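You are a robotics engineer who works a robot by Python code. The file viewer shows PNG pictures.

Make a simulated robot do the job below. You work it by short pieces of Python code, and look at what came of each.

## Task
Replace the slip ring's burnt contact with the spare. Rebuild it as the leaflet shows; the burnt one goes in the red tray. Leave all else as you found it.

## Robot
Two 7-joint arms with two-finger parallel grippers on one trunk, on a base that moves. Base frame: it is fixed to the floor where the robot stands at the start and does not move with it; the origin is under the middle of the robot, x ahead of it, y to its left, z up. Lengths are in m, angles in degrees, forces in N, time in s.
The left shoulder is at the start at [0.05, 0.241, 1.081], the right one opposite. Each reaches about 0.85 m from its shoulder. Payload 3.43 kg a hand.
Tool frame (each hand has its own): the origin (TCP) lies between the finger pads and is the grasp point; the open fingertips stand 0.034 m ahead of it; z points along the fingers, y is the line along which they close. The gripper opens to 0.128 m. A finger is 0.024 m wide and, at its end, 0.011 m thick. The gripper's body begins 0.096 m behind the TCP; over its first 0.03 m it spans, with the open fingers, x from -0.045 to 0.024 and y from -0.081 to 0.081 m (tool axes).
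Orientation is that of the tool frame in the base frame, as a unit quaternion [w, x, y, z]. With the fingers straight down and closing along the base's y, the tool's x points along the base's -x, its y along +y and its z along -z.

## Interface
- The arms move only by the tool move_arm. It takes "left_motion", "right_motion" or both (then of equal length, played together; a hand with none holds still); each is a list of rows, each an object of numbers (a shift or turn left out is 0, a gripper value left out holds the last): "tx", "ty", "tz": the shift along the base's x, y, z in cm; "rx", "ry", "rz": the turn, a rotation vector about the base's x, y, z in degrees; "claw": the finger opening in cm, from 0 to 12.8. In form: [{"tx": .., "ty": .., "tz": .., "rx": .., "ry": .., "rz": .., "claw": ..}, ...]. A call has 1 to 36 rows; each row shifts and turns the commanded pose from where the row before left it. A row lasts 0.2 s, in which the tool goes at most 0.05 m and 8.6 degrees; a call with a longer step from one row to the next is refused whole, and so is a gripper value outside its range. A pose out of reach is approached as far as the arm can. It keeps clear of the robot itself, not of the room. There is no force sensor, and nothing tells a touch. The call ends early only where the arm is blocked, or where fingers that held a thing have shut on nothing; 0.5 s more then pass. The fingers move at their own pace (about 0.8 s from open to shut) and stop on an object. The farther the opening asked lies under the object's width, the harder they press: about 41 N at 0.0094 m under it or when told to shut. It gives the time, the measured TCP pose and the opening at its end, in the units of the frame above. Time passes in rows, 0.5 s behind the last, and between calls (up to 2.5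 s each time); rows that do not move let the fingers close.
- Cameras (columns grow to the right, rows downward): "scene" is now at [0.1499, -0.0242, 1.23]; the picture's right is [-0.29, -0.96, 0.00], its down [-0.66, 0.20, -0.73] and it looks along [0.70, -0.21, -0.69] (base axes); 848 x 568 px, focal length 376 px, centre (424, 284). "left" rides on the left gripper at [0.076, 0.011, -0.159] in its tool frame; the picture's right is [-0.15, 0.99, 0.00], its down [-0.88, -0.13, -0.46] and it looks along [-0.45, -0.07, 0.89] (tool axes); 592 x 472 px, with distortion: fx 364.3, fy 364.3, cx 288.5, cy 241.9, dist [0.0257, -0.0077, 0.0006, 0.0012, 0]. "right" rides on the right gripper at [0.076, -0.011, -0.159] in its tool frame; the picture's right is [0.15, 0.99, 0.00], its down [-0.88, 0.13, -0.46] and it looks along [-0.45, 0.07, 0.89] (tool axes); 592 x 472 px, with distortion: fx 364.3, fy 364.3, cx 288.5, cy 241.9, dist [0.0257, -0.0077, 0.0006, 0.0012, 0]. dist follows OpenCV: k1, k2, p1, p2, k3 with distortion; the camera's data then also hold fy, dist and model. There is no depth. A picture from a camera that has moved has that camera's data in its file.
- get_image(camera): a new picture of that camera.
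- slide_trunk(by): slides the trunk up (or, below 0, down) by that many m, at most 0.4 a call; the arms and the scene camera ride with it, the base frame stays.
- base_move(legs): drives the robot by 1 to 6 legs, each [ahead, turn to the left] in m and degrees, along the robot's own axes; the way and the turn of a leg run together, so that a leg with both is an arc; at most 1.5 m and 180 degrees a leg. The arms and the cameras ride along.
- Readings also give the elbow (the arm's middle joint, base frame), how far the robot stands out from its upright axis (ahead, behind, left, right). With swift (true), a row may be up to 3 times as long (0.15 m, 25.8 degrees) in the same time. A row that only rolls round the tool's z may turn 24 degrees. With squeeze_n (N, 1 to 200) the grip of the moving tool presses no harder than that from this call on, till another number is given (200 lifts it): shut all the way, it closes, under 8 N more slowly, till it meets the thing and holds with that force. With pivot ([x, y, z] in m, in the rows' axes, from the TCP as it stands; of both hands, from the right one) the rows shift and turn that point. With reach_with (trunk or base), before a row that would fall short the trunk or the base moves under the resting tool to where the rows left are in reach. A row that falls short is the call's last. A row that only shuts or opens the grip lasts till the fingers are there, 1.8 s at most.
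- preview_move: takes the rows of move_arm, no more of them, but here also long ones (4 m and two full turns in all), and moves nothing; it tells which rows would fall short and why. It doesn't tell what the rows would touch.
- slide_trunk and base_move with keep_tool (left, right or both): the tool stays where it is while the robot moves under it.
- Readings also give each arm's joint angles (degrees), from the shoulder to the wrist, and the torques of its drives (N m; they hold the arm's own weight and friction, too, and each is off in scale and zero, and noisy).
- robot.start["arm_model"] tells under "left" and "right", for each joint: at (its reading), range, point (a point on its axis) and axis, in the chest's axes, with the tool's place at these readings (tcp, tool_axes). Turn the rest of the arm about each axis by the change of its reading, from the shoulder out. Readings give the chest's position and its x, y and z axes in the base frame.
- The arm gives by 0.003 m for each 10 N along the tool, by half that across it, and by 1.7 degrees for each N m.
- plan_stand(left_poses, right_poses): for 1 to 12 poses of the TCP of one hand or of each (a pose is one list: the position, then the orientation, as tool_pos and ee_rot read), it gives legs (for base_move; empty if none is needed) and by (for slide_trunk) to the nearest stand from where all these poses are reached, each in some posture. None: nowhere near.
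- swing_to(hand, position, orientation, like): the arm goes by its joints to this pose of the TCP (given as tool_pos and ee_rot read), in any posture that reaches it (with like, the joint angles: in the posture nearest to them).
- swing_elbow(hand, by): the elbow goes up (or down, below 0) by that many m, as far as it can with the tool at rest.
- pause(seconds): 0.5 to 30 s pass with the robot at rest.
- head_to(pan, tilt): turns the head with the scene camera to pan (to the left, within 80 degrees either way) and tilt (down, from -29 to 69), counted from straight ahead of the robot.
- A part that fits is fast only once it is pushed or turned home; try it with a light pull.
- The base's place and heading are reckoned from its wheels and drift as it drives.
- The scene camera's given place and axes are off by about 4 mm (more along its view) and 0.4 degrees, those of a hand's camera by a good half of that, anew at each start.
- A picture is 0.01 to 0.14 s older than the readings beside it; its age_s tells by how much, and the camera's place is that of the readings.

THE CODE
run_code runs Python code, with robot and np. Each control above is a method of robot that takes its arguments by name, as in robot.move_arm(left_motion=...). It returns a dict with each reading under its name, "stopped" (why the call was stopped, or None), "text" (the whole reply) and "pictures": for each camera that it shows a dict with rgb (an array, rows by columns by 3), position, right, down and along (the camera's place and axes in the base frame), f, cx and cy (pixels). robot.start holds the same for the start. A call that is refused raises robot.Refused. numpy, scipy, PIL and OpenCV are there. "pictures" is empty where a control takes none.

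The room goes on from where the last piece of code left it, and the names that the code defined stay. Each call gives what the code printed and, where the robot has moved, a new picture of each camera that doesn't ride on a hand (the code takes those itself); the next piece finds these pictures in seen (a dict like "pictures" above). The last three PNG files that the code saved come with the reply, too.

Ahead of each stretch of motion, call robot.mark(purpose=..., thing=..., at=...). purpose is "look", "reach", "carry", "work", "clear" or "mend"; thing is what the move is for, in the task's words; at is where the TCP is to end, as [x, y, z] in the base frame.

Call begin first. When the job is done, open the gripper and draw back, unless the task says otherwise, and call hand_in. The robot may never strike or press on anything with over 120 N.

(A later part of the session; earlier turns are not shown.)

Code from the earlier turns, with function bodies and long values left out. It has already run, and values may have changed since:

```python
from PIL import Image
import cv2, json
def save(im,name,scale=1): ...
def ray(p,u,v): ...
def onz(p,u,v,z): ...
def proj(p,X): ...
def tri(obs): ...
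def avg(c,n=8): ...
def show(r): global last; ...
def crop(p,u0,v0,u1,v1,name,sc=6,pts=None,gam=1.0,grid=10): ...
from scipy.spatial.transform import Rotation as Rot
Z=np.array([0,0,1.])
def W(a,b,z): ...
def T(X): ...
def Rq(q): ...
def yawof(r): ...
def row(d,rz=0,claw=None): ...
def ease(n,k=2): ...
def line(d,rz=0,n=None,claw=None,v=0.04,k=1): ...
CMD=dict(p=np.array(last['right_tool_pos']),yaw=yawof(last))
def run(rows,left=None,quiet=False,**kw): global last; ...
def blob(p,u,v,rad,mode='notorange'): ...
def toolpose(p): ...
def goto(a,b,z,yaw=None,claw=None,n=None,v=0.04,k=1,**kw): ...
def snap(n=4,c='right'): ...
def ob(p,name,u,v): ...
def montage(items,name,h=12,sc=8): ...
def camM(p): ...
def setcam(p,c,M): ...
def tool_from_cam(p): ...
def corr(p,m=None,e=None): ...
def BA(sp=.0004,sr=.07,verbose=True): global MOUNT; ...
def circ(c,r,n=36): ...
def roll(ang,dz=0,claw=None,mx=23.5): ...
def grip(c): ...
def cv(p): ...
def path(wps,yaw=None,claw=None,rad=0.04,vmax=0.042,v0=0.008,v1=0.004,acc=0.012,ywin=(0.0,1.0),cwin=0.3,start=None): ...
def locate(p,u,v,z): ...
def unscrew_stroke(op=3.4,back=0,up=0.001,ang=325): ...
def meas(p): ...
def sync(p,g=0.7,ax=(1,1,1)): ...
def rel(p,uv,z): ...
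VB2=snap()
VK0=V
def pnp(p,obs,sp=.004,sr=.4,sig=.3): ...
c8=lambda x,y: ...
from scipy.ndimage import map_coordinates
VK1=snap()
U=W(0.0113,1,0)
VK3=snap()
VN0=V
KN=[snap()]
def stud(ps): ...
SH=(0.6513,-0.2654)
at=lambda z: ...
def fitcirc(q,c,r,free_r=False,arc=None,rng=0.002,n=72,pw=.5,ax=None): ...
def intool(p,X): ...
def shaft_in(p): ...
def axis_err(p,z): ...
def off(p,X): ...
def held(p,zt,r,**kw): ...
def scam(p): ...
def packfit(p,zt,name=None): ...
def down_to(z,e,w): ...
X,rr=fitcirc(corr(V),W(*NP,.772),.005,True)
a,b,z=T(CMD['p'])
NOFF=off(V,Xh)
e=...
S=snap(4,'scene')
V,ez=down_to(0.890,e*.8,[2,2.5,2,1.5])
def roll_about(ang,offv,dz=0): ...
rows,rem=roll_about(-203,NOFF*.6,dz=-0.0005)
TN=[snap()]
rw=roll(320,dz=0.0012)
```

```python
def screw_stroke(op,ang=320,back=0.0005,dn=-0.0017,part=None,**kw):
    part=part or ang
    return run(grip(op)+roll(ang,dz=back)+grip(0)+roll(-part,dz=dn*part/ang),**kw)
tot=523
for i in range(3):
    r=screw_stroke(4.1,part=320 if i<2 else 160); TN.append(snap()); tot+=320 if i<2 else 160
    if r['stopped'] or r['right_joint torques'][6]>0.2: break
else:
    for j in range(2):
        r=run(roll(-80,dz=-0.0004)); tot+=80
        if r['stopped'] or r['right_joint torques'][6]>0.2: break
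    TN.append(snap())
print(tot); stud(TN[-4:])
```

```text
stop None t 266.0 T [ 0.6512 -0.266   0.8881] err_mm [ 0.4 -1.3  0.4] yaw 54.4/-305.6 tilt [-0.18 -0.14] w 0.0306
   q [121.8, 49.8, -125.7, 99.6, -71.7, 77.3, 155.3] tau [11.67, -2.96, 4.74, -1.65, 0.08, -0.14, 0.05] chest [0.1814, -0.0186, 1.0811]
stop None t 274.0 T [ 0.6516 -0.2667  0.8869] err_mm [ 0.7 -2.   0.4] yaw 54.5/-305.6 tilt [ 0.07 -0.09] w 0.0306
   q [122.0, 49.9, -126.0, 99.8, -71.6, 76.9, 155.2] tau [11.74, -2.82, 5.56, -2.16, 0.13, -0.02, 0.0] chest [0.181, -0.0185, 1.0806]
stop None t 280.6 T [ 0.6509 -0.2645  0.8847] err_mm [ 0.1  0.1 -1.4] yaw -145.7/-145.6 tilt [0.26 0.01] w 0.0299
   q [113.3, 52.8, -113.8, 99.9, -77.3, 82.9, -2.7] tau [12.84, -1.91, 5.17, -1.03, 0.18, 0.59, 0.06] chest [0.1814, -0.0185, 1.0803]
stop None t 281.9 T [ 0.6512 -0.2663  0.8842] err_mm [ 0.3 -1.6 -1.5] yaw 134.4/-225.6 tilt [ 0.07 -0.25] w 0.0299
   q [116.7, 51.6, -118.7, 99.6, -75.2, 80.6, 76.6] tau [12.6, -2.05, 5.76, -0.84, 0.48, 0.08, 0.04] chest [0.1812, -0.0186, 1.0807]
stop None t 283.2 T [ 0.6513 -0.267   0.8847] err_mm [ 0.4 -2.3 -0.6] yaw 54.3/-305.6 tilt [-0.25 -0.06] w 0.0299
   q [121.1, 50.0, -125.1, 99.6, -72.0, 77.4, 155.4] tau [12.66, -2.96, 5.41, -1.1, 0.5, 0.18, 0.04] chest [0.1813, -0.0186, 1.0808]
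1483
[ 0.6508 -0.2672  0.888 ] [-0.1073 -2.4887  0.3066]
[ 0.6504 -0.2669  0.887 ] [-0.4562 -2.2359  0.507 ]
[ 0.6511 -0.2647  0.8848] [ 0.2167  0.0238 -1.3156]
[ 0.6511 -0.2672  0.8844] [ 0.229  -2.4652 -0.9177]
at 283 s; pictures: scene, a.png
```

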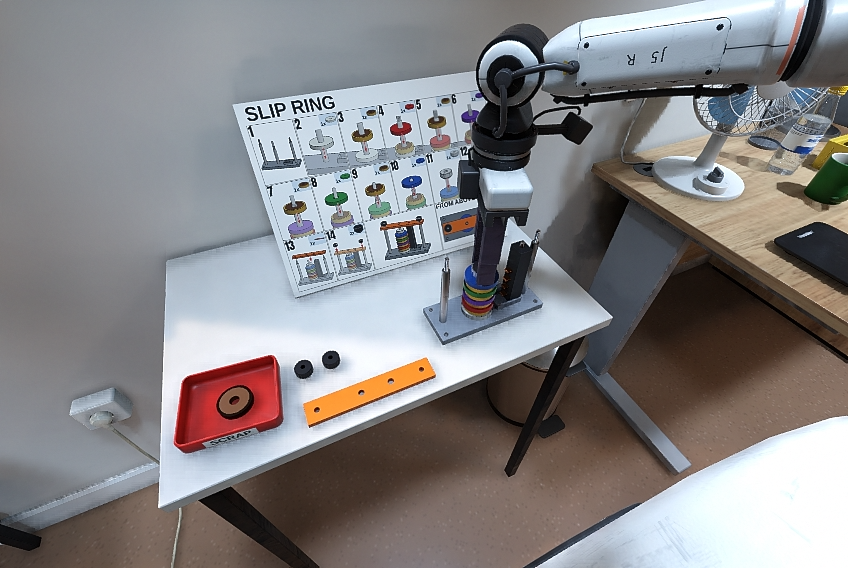

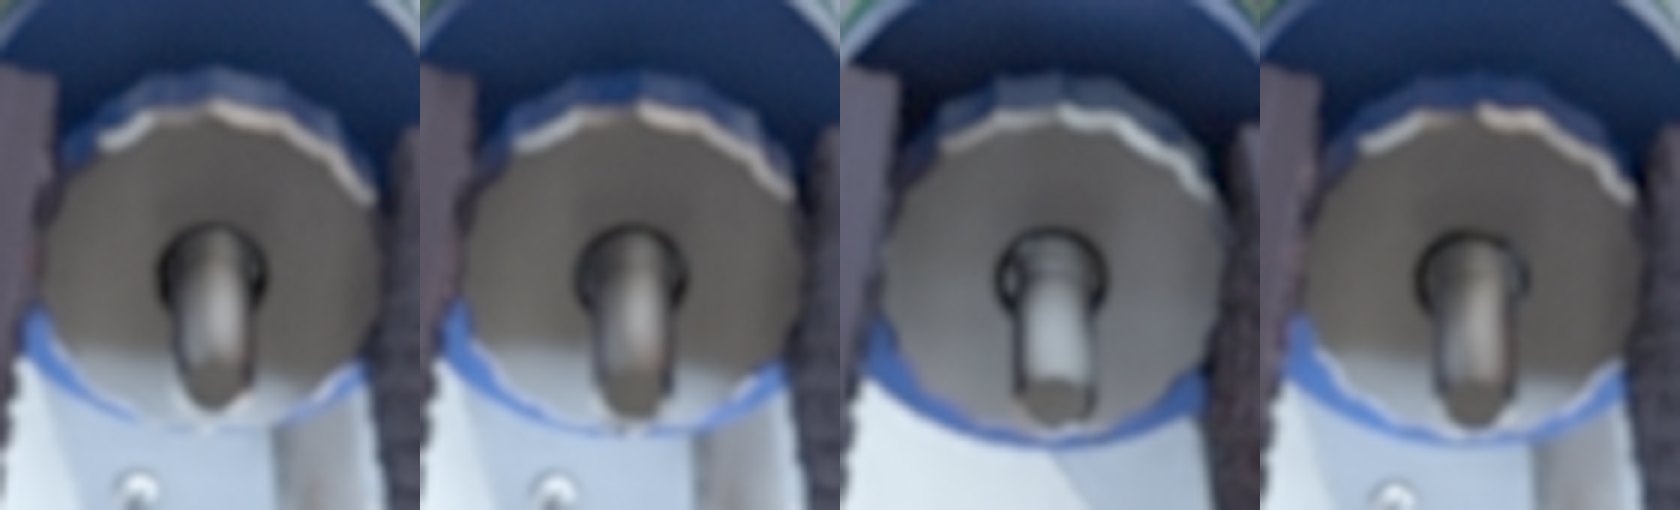

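```python
r=run(grip(4.1)+roll(320,dz=0.0012)+grip(0)+roll(-45,dz=-0.0002)); tot+=45; TN.append(snap())
for j in range(6):
    if r['stopped'] or abs(r['right_joint torques'][6])>0.2: break
    r=run(roll(-45,dz=-0.00015)); tot+=45; TN.append(snap())
print(tot); stud([KN[0]]+TN[-3:])
```

```text
stop None t 288.7 T [ 0.6498 -0.266   0.8853] err_mm [-1.1 -1.3 -1. ] yaw -30.1/-30.6 tilt [ 0.11 -0.12] w 0.0307
   q [109.9, 53.7, -109.1, 100.0, -79.1, 85.2, -117.9] tau [12.19, -1.46, 6.24, -1.59, -0.17, 0.1, 0.31] chest [0.1811, -0.0185, 1.0805]
1528
[ 0.6511 -0.2657  0.8846] [ 0.0223 -0.0622  0.1276]
[ 0.6511 -0.2647  0.8848] [ 0.2167  0.0238 -1.3156]
[ 0.6511 -0.2672  0.8844] [ 0.229  -2.4652 -0.9177]
[ 0.6489 -0.2651  0.8851] [-1.9588 -0.3803 -1.2338]
at 289 s; pictures: scene, a.png
```

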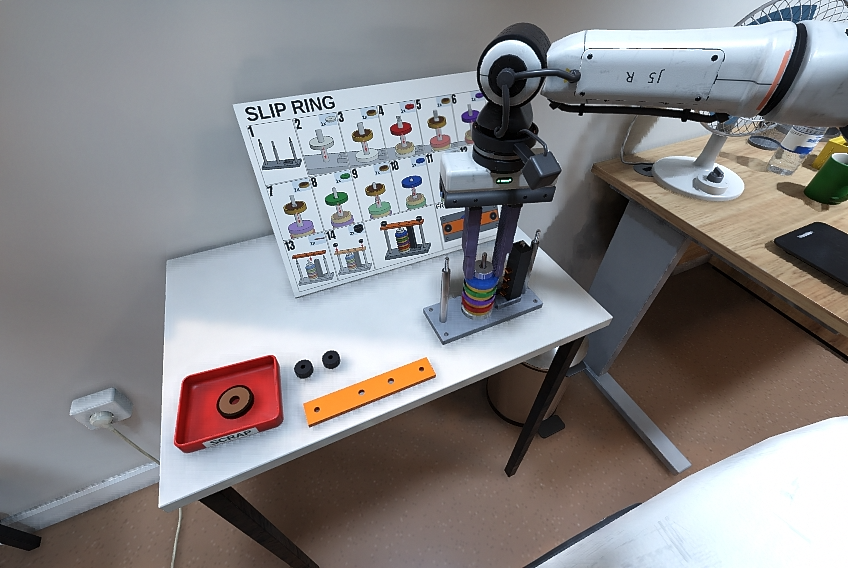

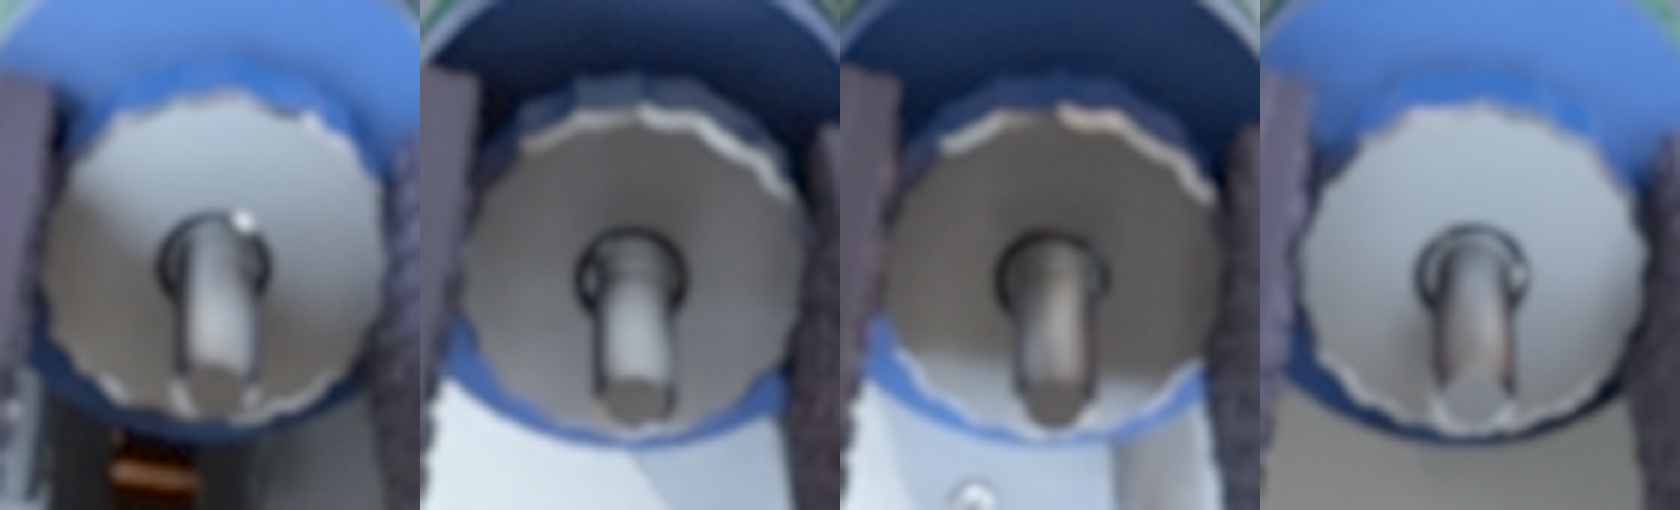

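```python
r=run([row([0,0,0],-7.5)]*2); TN.append(snap())
def ribphase(p,zt,r,nr=None):
    q=corr(p); t,M=tool_from_cam(p); X,_=fitcirc(q,t+M[:,2]*zt,r,False,ax=(M[:,1],M[:,0]),arc=[(20,160),(200,340)])
    th=np.radians(np.arange(0,360,1.)); rs=np.linspace(r-.0025,r+.0025,30)
    P=X+rs[:,None,None]*(np.cos(th)[None,:,None]*M[:,1]+np.sin(th)[None,:,None]*M[:,0]); uv=proj(q,P.reshape(-1,3))
    im=np.stack([map_coordinates(p['rgb'][...,k].astype(float),[uv[:,1],uv[:,0]],order=3) for k in range(3)],1).reshape(30,360,3)
    return cv2.resize((np.clip(im/255,0,1)**.55*255).astype(np.uint8),None,fx=3,fy=4)
Image.fromarray(np.vstack([ribphase(p,.023,.0153) for p in TN[-2:]])).save('b.png'); stud(TN[-2:])
```

```text
stop None t 289.5 T [ 0.6496 -0.2656  0.8853] err_mm [-1.2 -1.  -1. ] yaw -45.5/-45.6 tilt [0.13 0.09] w 0.0302
   q [109.9, 53.8, -109.1, 100.1, -79.1, 85.1, -102.3] tau [12.7, -0.86, 5.51, -1.79, -0.38, 0.62, 0.11] chest [0.1812, -0.0183, 1.0805]
[ 0.6489 -0.2651  0.8851] [-1.9588 -0.3803 -1.2338]
[ 0.6495 -0.2653  0.8856] [-1.3377 -0.5708 -0.7697]
at 290 s; pictures: scene, b.png, a.png
```

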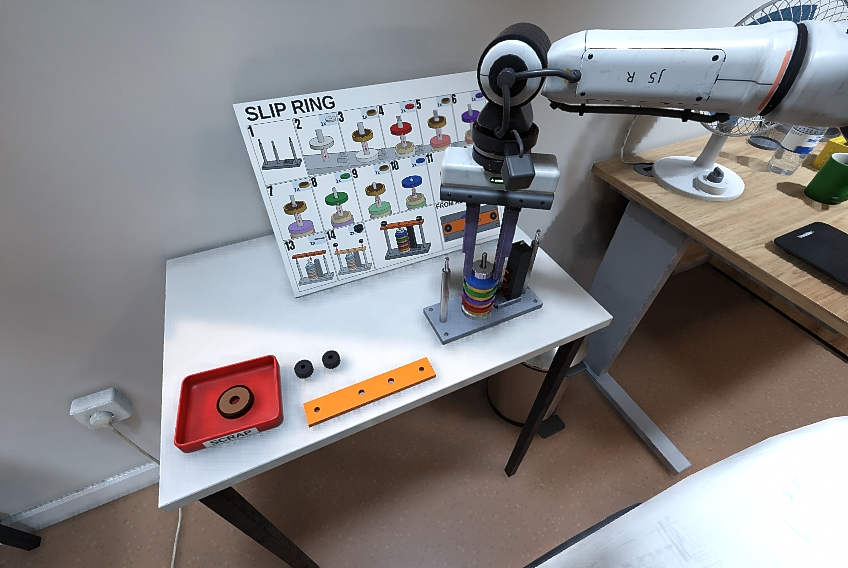

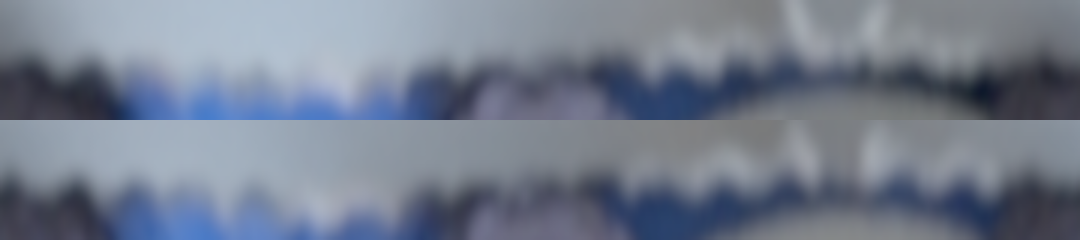

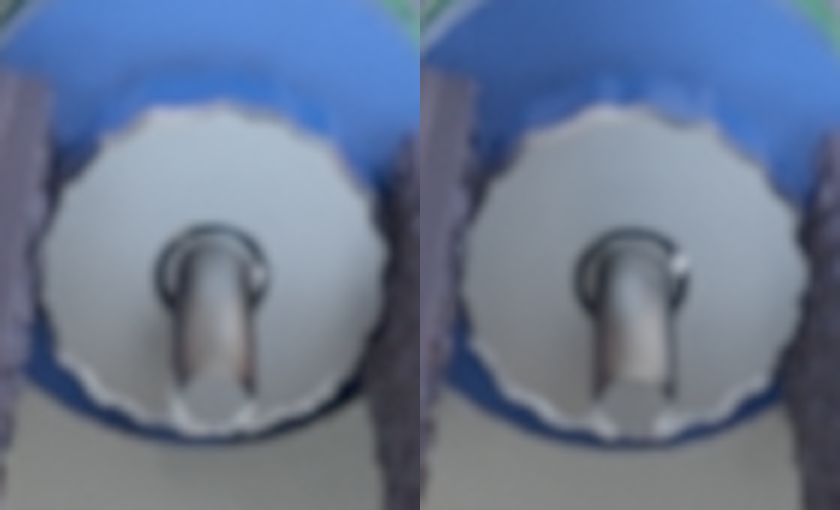

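```python
robot.mark(purpose='clear',thing='shaft nut',at=list(W(*SH,0.893)))
run(grip(4.2)+roll(-57,dz=0.0065),quiet=True); V=snap(); VN9=V; sync(V,.7)
robot.mark(purpose='reach',thing='brush block',at=list(W(0.6508,-0.3292,0.851)))
a,b,z=T(CMD['p'])
run(path([(0.6508,-0.3292,z),(0.6508,-0.3292,0.851)],rad=[(0.02,0.02)],v0=0.015,v1=0.008))
V=snap(); VK4=V; print(T(meas(V)))
def blockpos(p,bb):
    q=corr(p); X,r1=fitcirc(q,W(0.651,bb,.8846),.003,True,rng=.002,arc=[(160,380)]); Y,r2=fitcirc(q,W(*SH,.8632),.0051,True,rng=.002,arc=[(-20,200)])
    print('pin',intool(p,X),round(r1*1e3,2),'nut hole',intool(p,Y),round(r2*1e3,2),'diff',T(X-Y)*1000); return X,Y
for p,bb in [(VK1,-.3078),(VK3,-.3298),(V,-.3298)]: X,Y=blockpos(p,bb)
crop(V,200,20,400,335,'a.png',4,proj(corr(V),np.vstack([circ(X,.003,12),circ(Y,.0051,12)])),gam=.6)
Image.fromarray(np.hstack([cv2.resize((255*(s['rgb'][150:260,240:340]/255.)**.6).astype(np.uint8),None,fx=7,fy=7,interpolation=cv2.INTER_CUBIC) for s in [VN0,VN9]])).save('b.png')
```

```text
Traceback (most recent call last):
  File "code68", line 3, in <module>
    run(grip(4.2)+roll(-57,dz=0.0065),quiet=True); V=snap(); VN9=V; sync(V,.7)
    ~~~^^^^^^^^^^^^^^^^^^^^^^^^^^^^^^^^^^^^^^^^^^
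  File "code7", line 7, in run
    r=robot.move_arm(**a); last=r
Refused: row 3 steps farther than a row can; nothing moved
at 290 s; pictures: scene
```

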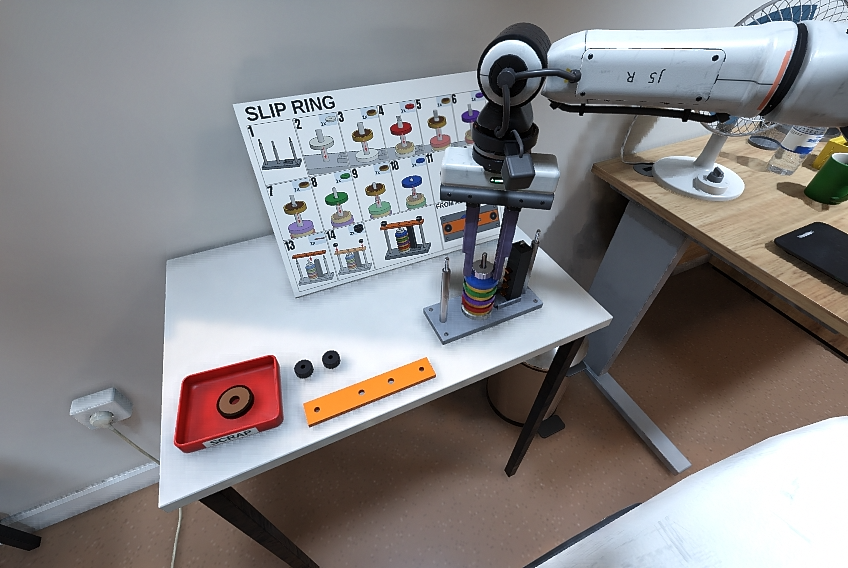

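```python
run(grip(4.2)+line(Z*0.0065,-57),quiet=True); V=snap(); VN9=V; sync(V,.7)
robot.mark(purpose='reach',thing='brush block',at=list(W(0.6508,-0.3292,0.851)))
a,b,z=T(CMD['p'])
run(path([(0.6508,-0.3292,z),(0.6508,-0.3292,0.851)],rad=[(0.02,0.02)],v0=0.015,v1=0.008))
V=snap(); VK4=V; print(T(meas(V)))
def blockpos(p,bb):
    q=corr(p); X,r1=fitcirc(q,W(0.651,bb,.8846),.003,True,rng=.002,arc=[(160,380)]); Y,r2=fitcirc(q,W(*SH,.8632),.0051,True,rng=.002,arc=[(-20,200)])
    print('pin',intool(p,X),round(r1*1e3,2),'nut hole',intool(p,Y),round(r2*1e3,2),'diff',T(X-Y)*1000); return X,Y
for p,bb in [(VK1,-.3078),(VK3,-.3298),(V,-.3298)]: X,Y=blockpos(p,bb)
crop(V,200,20,400,335,'a.png',4,proj(corr(V),np.vstack([circ(X,.003,12),circ(Y,.0051,12)])),gam=.6)
Image.fromarray(np.hstack([cv2.resize((255*(s['rgb'][150:260,240:340]/255.)**.6).astype(np.uint8),None,fx=7,fy=7,interpolation=cv2.INTER_CUBIC) for s in [VN0,VN9]])).save('b.png')
```

```text
stop None t 291.9 T [ 0.6516 -0.2657  0.8917] err_mm [ 0.7 -1.  -1.1] yaw -102.6/-102.6 tilt [ 0.02 -0.16] w 0.0421
sync [ 0.1205 -0.3612 -0.9133]
stop None t 293.5 T [ 0.6499 -0.3301  0.8499] err_mm [-0.9 -0.9 -1.1] yaw -102.5/-102.6 tilt [ 0.02 -0.16] w 0.0421
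   q [109.3, 60.4, -114.7, 97.3, -81.6, 81.3, -55.1] tau [11.85, -1.65, 6.2, -0.91, -0.16, -0.16, 0.03] chest [0.1811, -0.0185, 1.0806]
[ 0.65   -0.3296  0.8499]
pin [ -1.6881   0.2752 -33.1761] 3.01 nut hole [ 42.2796  -0.172  -11.8521] 5.19 diff [  0.1615 -43.9327  21.4   ]
pin [ -0.8514  -0.015  -33.0256] 3.65 nut hole [ 65.176   -0.3459 -11.7644] 5.24 diff [ -0.244 -65.983  21.4  ]
pin [ -0.5582   0.5214 -34.7407] 3.16 nut hole [ 65.637    0.053  -13.4778] 5.1 diff [  0.1094 -66.1525  21.4   ]
at 294 s; pictures: scene, a.png, b.png
```

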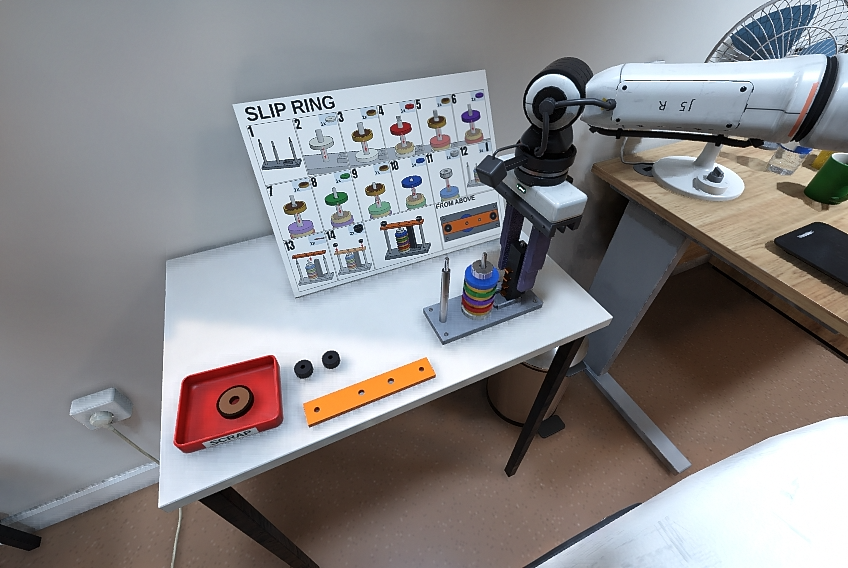

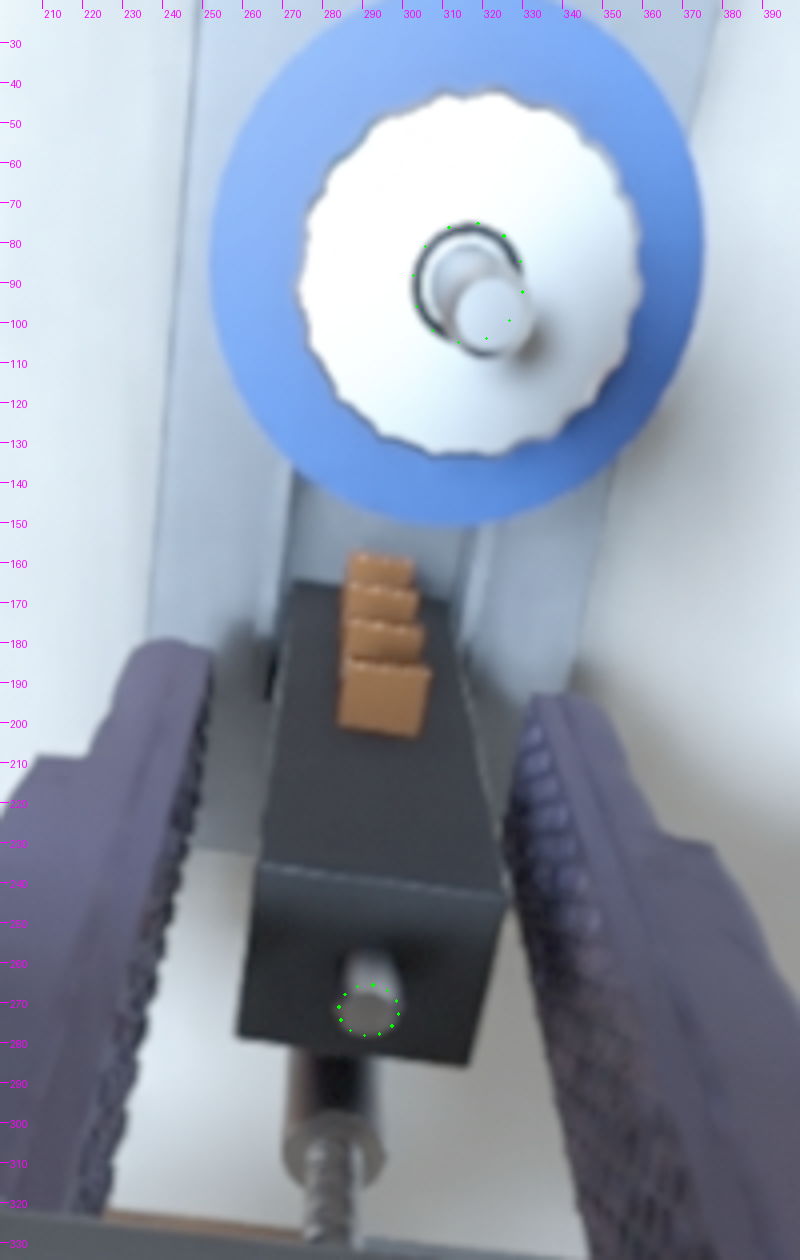

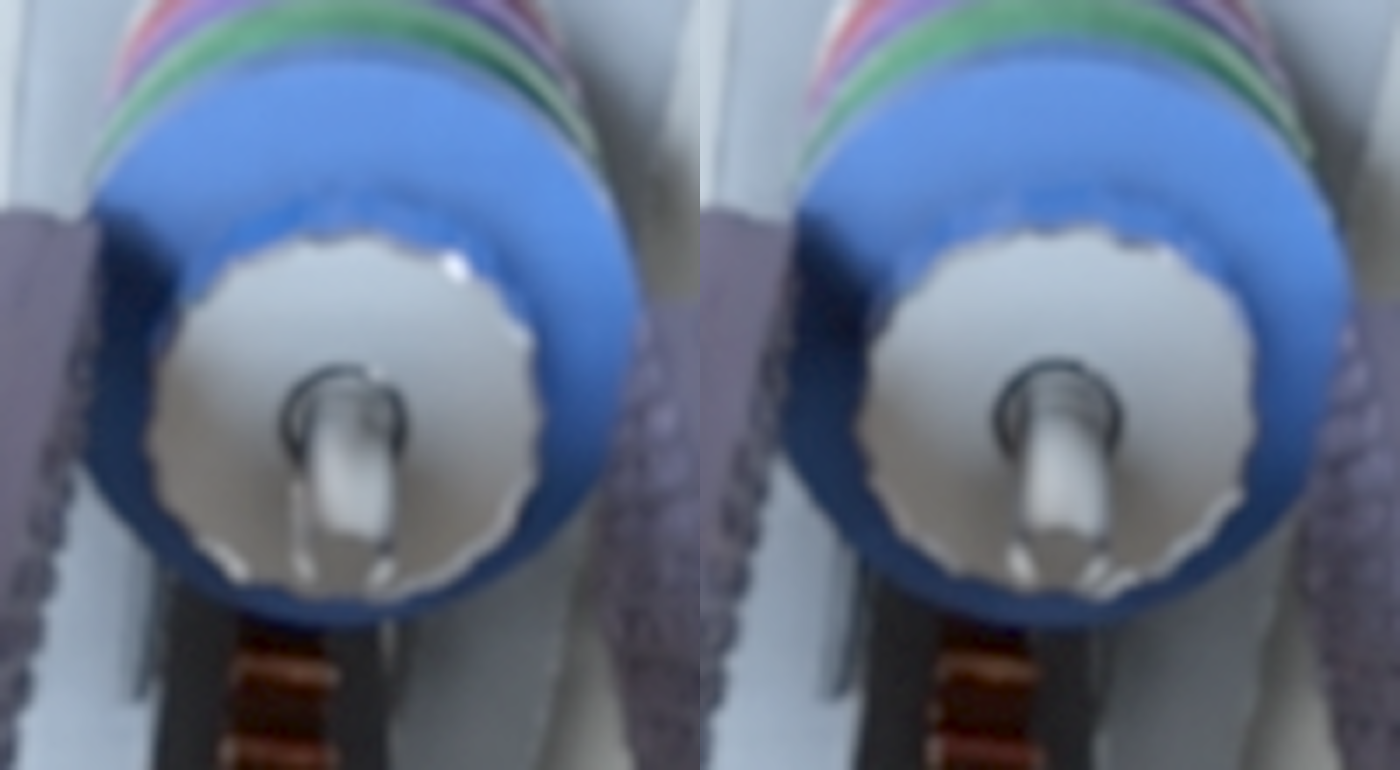

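```python
run(line(W(0.0003,0,0),n=1)+grip(0))
robot.mark(purpose='work',thing='brush block',at=list(CMD['p']+U*.022))
run([row(U*d) for d in [.003,.005,.005,.004,.003,.0018]])
V=snap(8); VK5=V; print(T(meas(V)))
def tm(p0,p1,box,s=8):
    u0,v0,u1,v1=box; f=lambda p:cv2.GaussianBlur(np.sqrt(p['rgb'].astype(np.float32)+2),(0,0),.7)
    a=cv2.resize(f(p0)[v0:v1,u0:u1],None,fx=5,fy=5,interpolation=cv2.INTER_CUBIC); b=cv2.resize(f(p1)[v0-s:v1+s,u0-s:u1+s],None,fx=5,fy=5,interpolation=cv2.INTER_CUBIC)
    m=cv2.matchTemplate(b,a,cv2.TM_CCOEFF_NORMED); _,c,_,l=cv2.minMaxLoc(m); return np.array(l)/5-s,round(c,3)
print('tip',tm(VK1,V,(295,158,322,182)),'nut',tm(VK1,V,(280,105,330,150)),'block',tm(VK1,V,(268,230,315,288)))
blockpos(V,-.3078)
crop(V,200,40,400,335,'a.png',4,gam=.6)
```

```text
stop None t 294.6 T [ 0.6498 -0.3301  0.8499] err_mm [-1.3 -0.9 -1.1] yaw -102.5/-102.6 tilt [ 0.02 -0.16] w 0.0254
   q [109.3, 60.5, -114.7, 97.3, -81.6, 81.3, -55.1] tau [12.0, -2.34, 6.13, -1.17, -0.07, -0.11, -0.02] chest [0.1811, -0.0185, 1.0805]
stop None t 296.1 T [ 0.6508 -0.3072  0.8496] err_mm [-0.6  0.2 -1.4] yaw -102.5/-102.6 tilt [ 0.02 -0.16] w 0.0254
   q [108.7, 58.1, -113.9, 98.5, -81.5, 80.9, -51.7] tau [12.3, -2.33, 6.18, -0.99, 0.02, -0.08, 0.02] chest [0.1811, -0.0185, 1.0805]
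[ 0.6506 -0.3069  0.85  ]
tip (array([ 0.6, -2.8]), 0.986) nut (array([ 0.4, -3.2]), 0.992) block (array([0. , 0.6]), 0.995)
pin [ -1.3395  -0.0431 -34.2487] 2.96 nut hole [ 42.6392   0.0772 -12.8719] 5.3 diff [ -0.4053 -43.9658  21.4   ]
at 296 s; pictures: scene, a.png
```

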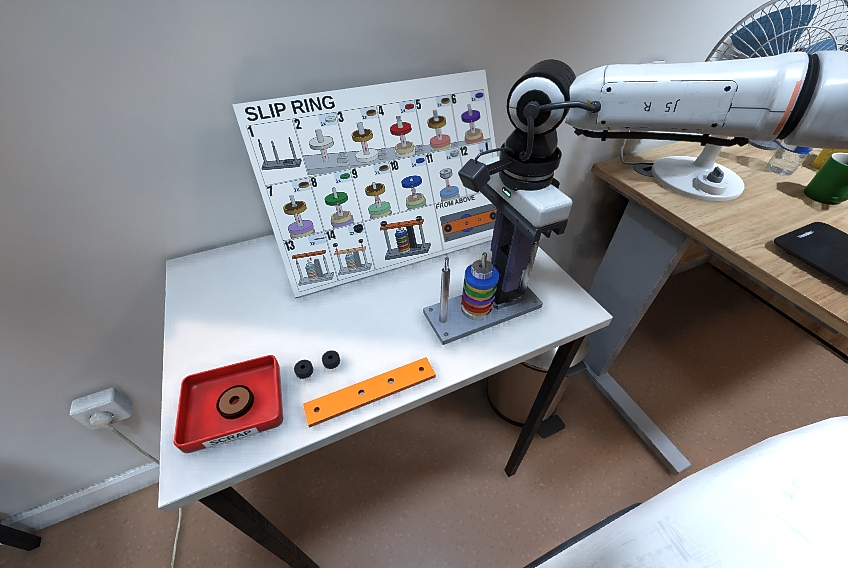

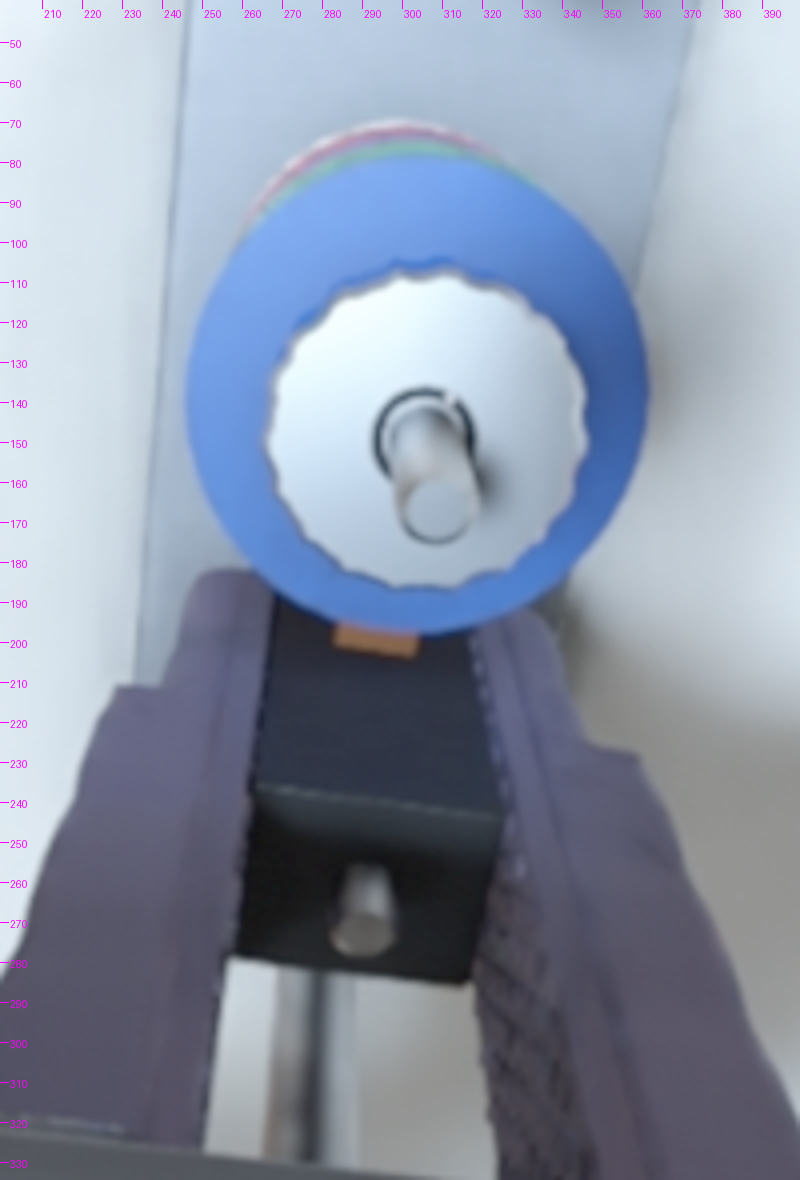

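```python
def spacing(p,name=None):
    q=corr(p); X,r1=fitcirc(q,W(0.651,-.3085,.8846),.003,False,rng=.002,arc=[(150,390)]); Y,r2=fitcirc(q,W(*SH,.8855),.0029,False,rng=.002,arc=[(150,390)])
    print(T(X-Y)*1000); return [(p,proj(q,X)),(p,proj(q,Y))]
it=spacing(VK0)+spacing(VK1)+spacing(V); montage(it,'a.png',h=14,sc=9)
q=corr(VB2); t,M=tool_from_cam(VB2)
H=[fitcirc(q,t+M@np.array([x,0,.0247]),.0039,True,ax=(M[:,1],M[:,0]))[0] for x in [.075,.0138,-.029,-.075]]
for h in H: print(intool(VB2,h))
for p,(a_,b_) in [(VK0,((299,127.3),(287.3,198.7))),(VK1,((307.7,170),(290,271.8))),(V,((308.3,167.1),(290,272.4)))]:
    print(T(onz(corr(p),*b_,.8846)-onz(corr(p),*a_,.8855))*1000)
```

```text
[ -0.4991 -42.6949  -0.9   ]
[ -0.6007 -43.0029  -0.9   ]
[  0.4682 -43.9561  -0.9   ]
[75.1392 -0.0636 24.7   ]
[13.8245  0.213  24.7   ]
[-26.8081   1.0784  24.7   ]
[-76.1947   0.458   24.7   ]
[ -0.6643 -41.4072  -0.9   ]
[ -0.2008 -42.8643  -0.9   ]
[ -0.1603 -43.8045  -0.9   ]
at 296 s; pictures: a.png
```

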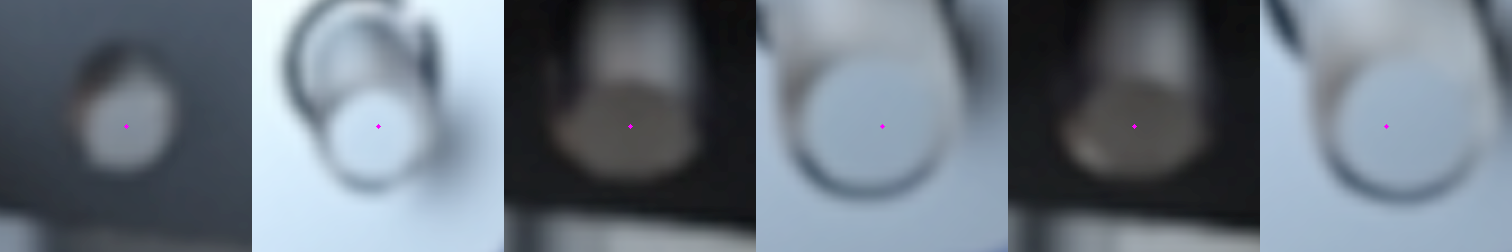

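```python
run([row(U*.0011)]); V=snap(8); print('tip',tm(VK1,V,(295,158,322,182)),'block',tm(VK1,V,(268,230,315,288)))
robot.mark(purpose='clear',thing='brush block',at=list(CMD['p']))
run(grip(4.6),quiet=True); V=snap(8); VK6=V
print('tip',tm(VK1,V,(295,158,322,182)),'nut',tm(VK1,V,(280,105,330,150)),'block',tm(VK1,V,(270,230,312,288)),'brush',tm(VK1,V,(278,198,308,208)))
spacing(V)
crop(V,200,40,400,335,'a.png',4,gam=.6)
```

```text
stop None t 296.8 T [ 0.6514 -0.3074  0.8499] err_mm [ 0.1 -1.1 -1.1] yaw -102.5/-102.6 tilt [-0.14 -0.18] w 0.0254
   q [108.7, 57.9, -113.9, 98.4, -81.4, 81.0, -51.6] tau [12.67, -1.81, 6.42, -0.85, -0.07, -0.36, -0.01] chest [0.181, -0.0185, 1.0805]
tip (array([-0.6,  0.6]), 0.989) block (array([0. , 0.6]), 0.995)
stop None t 297.5 T [ 0.6515 -0.3073  0.8499] err_mm [ 0.2 -1.  -1.1] yaw -102.5/-102.6 tilt [-0.14 -0.18] w 0.0455
tip (array([-0.8,  0.8]), 0.979) nut (array([-0.8,  0.4]), 0.994) block (array([-0.2,  0.8]), 0.983) brush (array([-0.2,  0.8]), 0.977)
[  0.5656 -42.5987  -0.9   ]
at 298 s; pictures: scene, a.png
```

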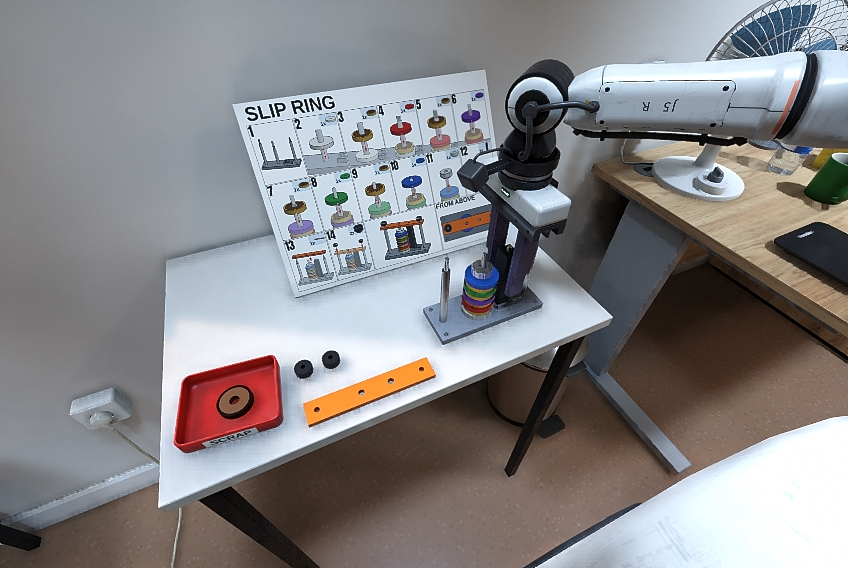

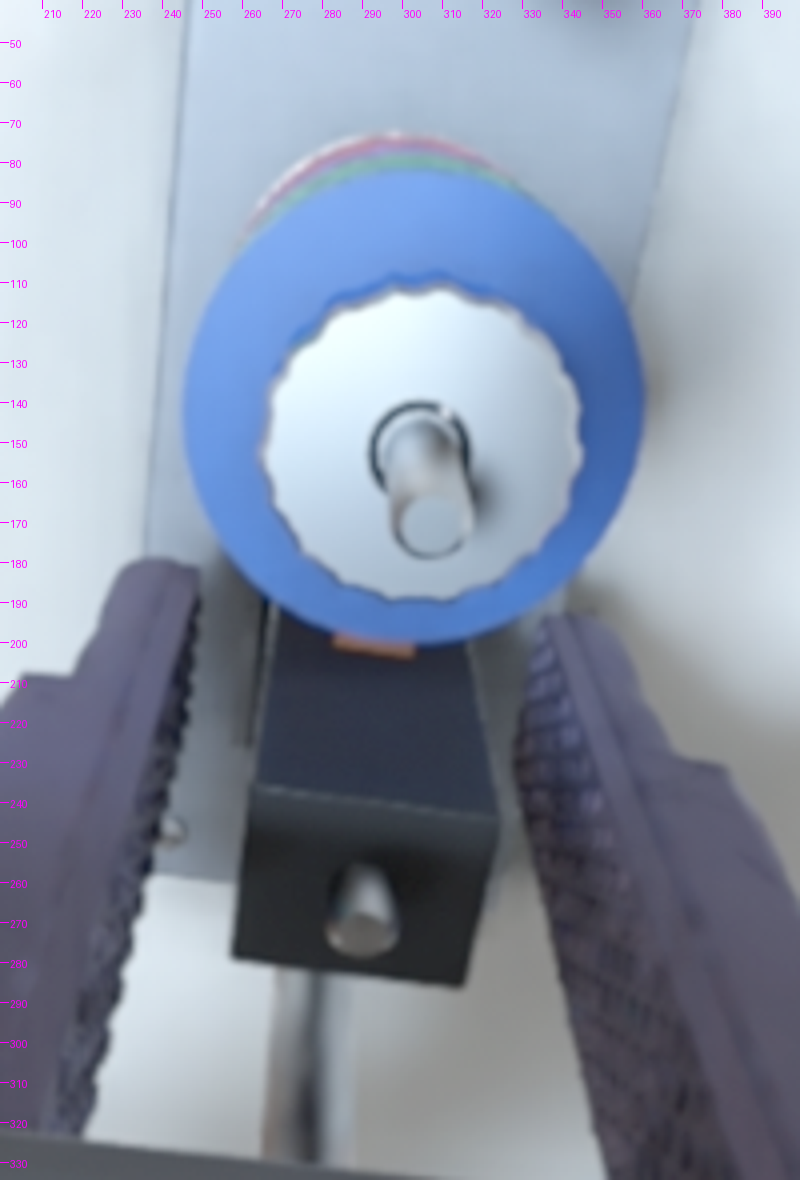

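```python
sync(V,.6)
robot.mark(purpose='reach',thing='orange bar',at=list(W(0.588,-0.0645,0.795)))
a,b,z=T(CMD['p'])
run(path([(a,b,0.955),(0.588,-0.0645,0.955),(0.588,-0.0645,0.806)],rad=[(0.03,0.04),(0.10,0.11)],v0=.012,v1=0.008))
V=snap(); VB4=V; print(T(meas(V)))
def holefit(p,c,r=.0039):
    """centre of a hole in the bar: fit to the edge of the orange face"""
    q=dict(corr(p)); im=p['rgb'].astype(float); u,v=proj(q,c).astype(int)
    ring=proj(q,circ(c,.008)); ring=ring[ring[:,1]<327]; col=np.median([im[int(y),int(x)] for x,y in ring],0)
    d=np.linalg.norm(im-col,axis=-1)/np.linalg.norm(col); q['rgb']=np.repeat((np.clip(d/.45,0,1)**2*255)[...,None],3,-1)
    return fitcirc(q,c,r,False,rng=.0025,pw=1)[0]
def barfit(p,zt,name=None):
    t,M=tool_from_cam(p); H=[holefit(p,t+M@np.array([x,0,zt])) for x in [.075,.0138,-.029,-.075]]
    I=np.array([intool(p,h) for h in H]); print(I[:,:2].T,'angle',np.degrees(np.polyfit(I[:,0],I[:,1],1)[0]))
    if name: montage([(p,proj(corr(p),h)) for h in H],name,h=14,sc=9)
    return H,I
H,I0=barfit(VB2,.0247,'a.png'); H,I=barfit(V,tool_from_cam(V)[0][2]-.7665,'b.png')
```

```text
sync [ 0.4961 -0.9833 -0.7189]
stop None t 301.0 T [ 0.5881 -0.064   0.804 ] err_mm [ 0.1  0.5 -2. ] yaw -102.5/-102.6 tilt [-0.14 -0.18] w 0.0455
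   q [104.6, 25.2, -114.0, 107.7, -82.1, 69.6, -11.1] tau [13.62, 1.07, 5.76, -0.81, -0.15, -0.15, 0.01] chest [0.1816, -0.0177, 1.0812]
[ 0.5884 -0.0636  0.8053]
[[ 75.0337  14.3592 -27.2614 -76.0906]
 [ -0.0499  -0.1152   0.8353   0.6298]] angle -0.3327561897179224
[[ 74.2224  13.3302 -30.3518 -76.6445]
 [  1.4855   1.0626   0.0789   0.4971]] angle 0.4584311435560723
at 301 s; pictures: scene, a.png, b.png
```

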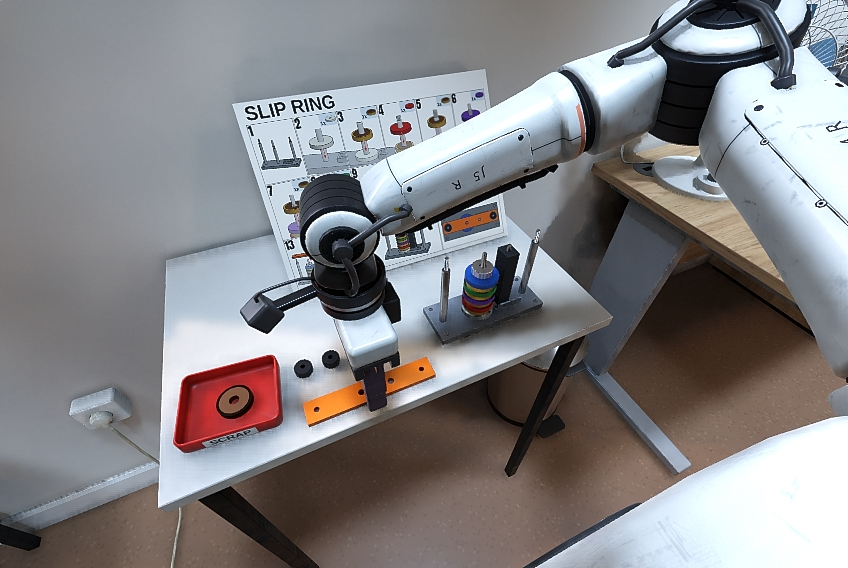

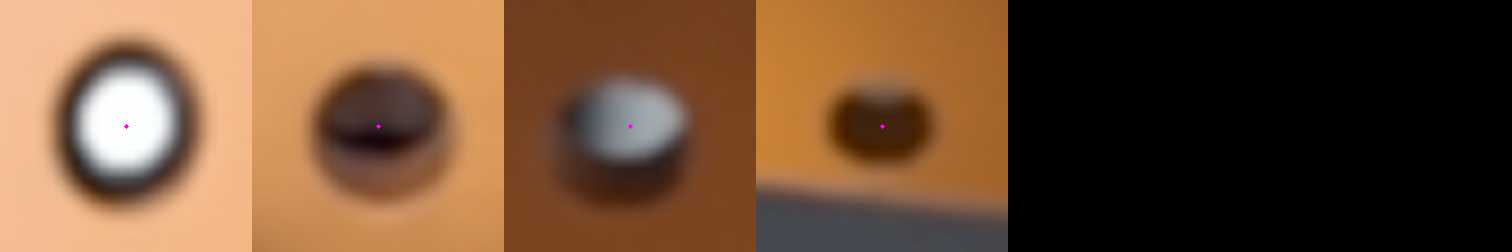

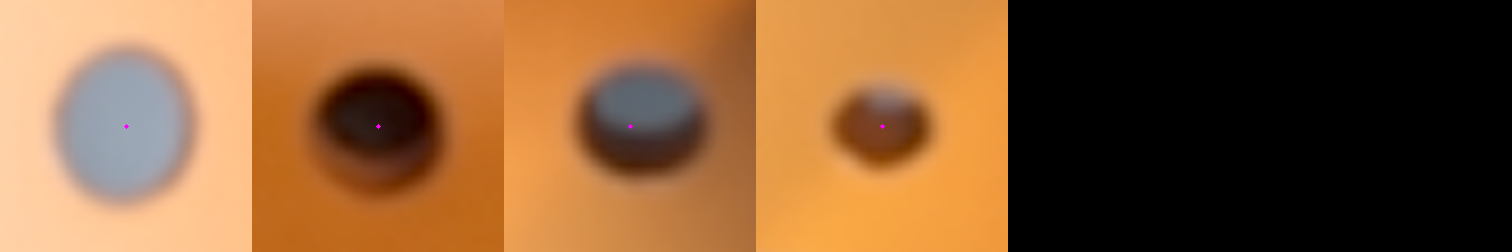

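```python
sync(V,.7)
run(line(W(0.001,-0.0007,0.7948-CMD['p'][2]),n=2)+grip(0)); VB5=snap(); print(T(meas(VB5)))
assert 0.029<last['right_gripper_width']<0.034
ZB=meas(VB5)[2]-.7665; barfit(VB5,ZB)
robot.mark(purpose='carry',thing='orange bar',at=list(W(0.6512,-0.279,0.913)))
a,b,z=T(CMD['p'])
run(path([(a,b,0.90),(0.588,-0.14,0.96),(0.6512,-0.279,0.96),(0.6512,-0.279,0.9375)],rad=[(0.07,0.04),(0.04,0.06),(0.03,0.018)],v0=.012,v1=0.005))
V=snap(8); VB6=V; print(T(meas(V))); H,I=barfit(V,ZB,'b.png')
save(V['rgb'],'a.png',2); S=snap(4,'scene'); crop(S,410,190,570,350,'c.png',7,gam=.7)
```

```text
sync [ 0.4105  0.9034 -0.6823]
stop None t 302.6 T [ 0.588  -0.065   0.7952] err_mm [-1.3 -0.4  0.4] yaw -102.5/-102.6 tilt [-0.07 -0.09] w 0.0314
   q [103.3, 25.0, -114.8, 107.3, -83.4, 68.6, -11.0] tau [13.73, 0.69, 5.54, -0.97, -0.06, -0.07, -0.02] chest [0.1816, -0.0177, 1.0812]
[ 0.5881 -0.0645  0.7945]
[[ 74.9808  14.1428 -29.2216 -75.7902]
 [  0.6614   0.3232  -0.8845  -0.0203]] angle 0.37958462376402685
stop None t 305.8 T [ 0.649  -0.2802  0.9378] err_mm [-2.2 -1.2  0.3] yaw -102.5/-102.6 tilt [-0.07 -0.09] w 0.0313
   q [117.4, 54.1, -110.2, 97.2, -74.2, 90.8, -48.9] tau [12.23, -2.29, 6.16, -1.99, -0.12, -0.15, -0.05] chest [0.1811, -0.0178, 1.0813]
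[ 0.649  -0.2803  0.9381]
[[ 74.9726  14.4126 -27.3375 -75.9879]
 [  0.456    0.1143   0.7591  -0.08  ]] angle 0.1188501186108385
at 306 s; pictures: scene, b.png, a.png, c.png
```

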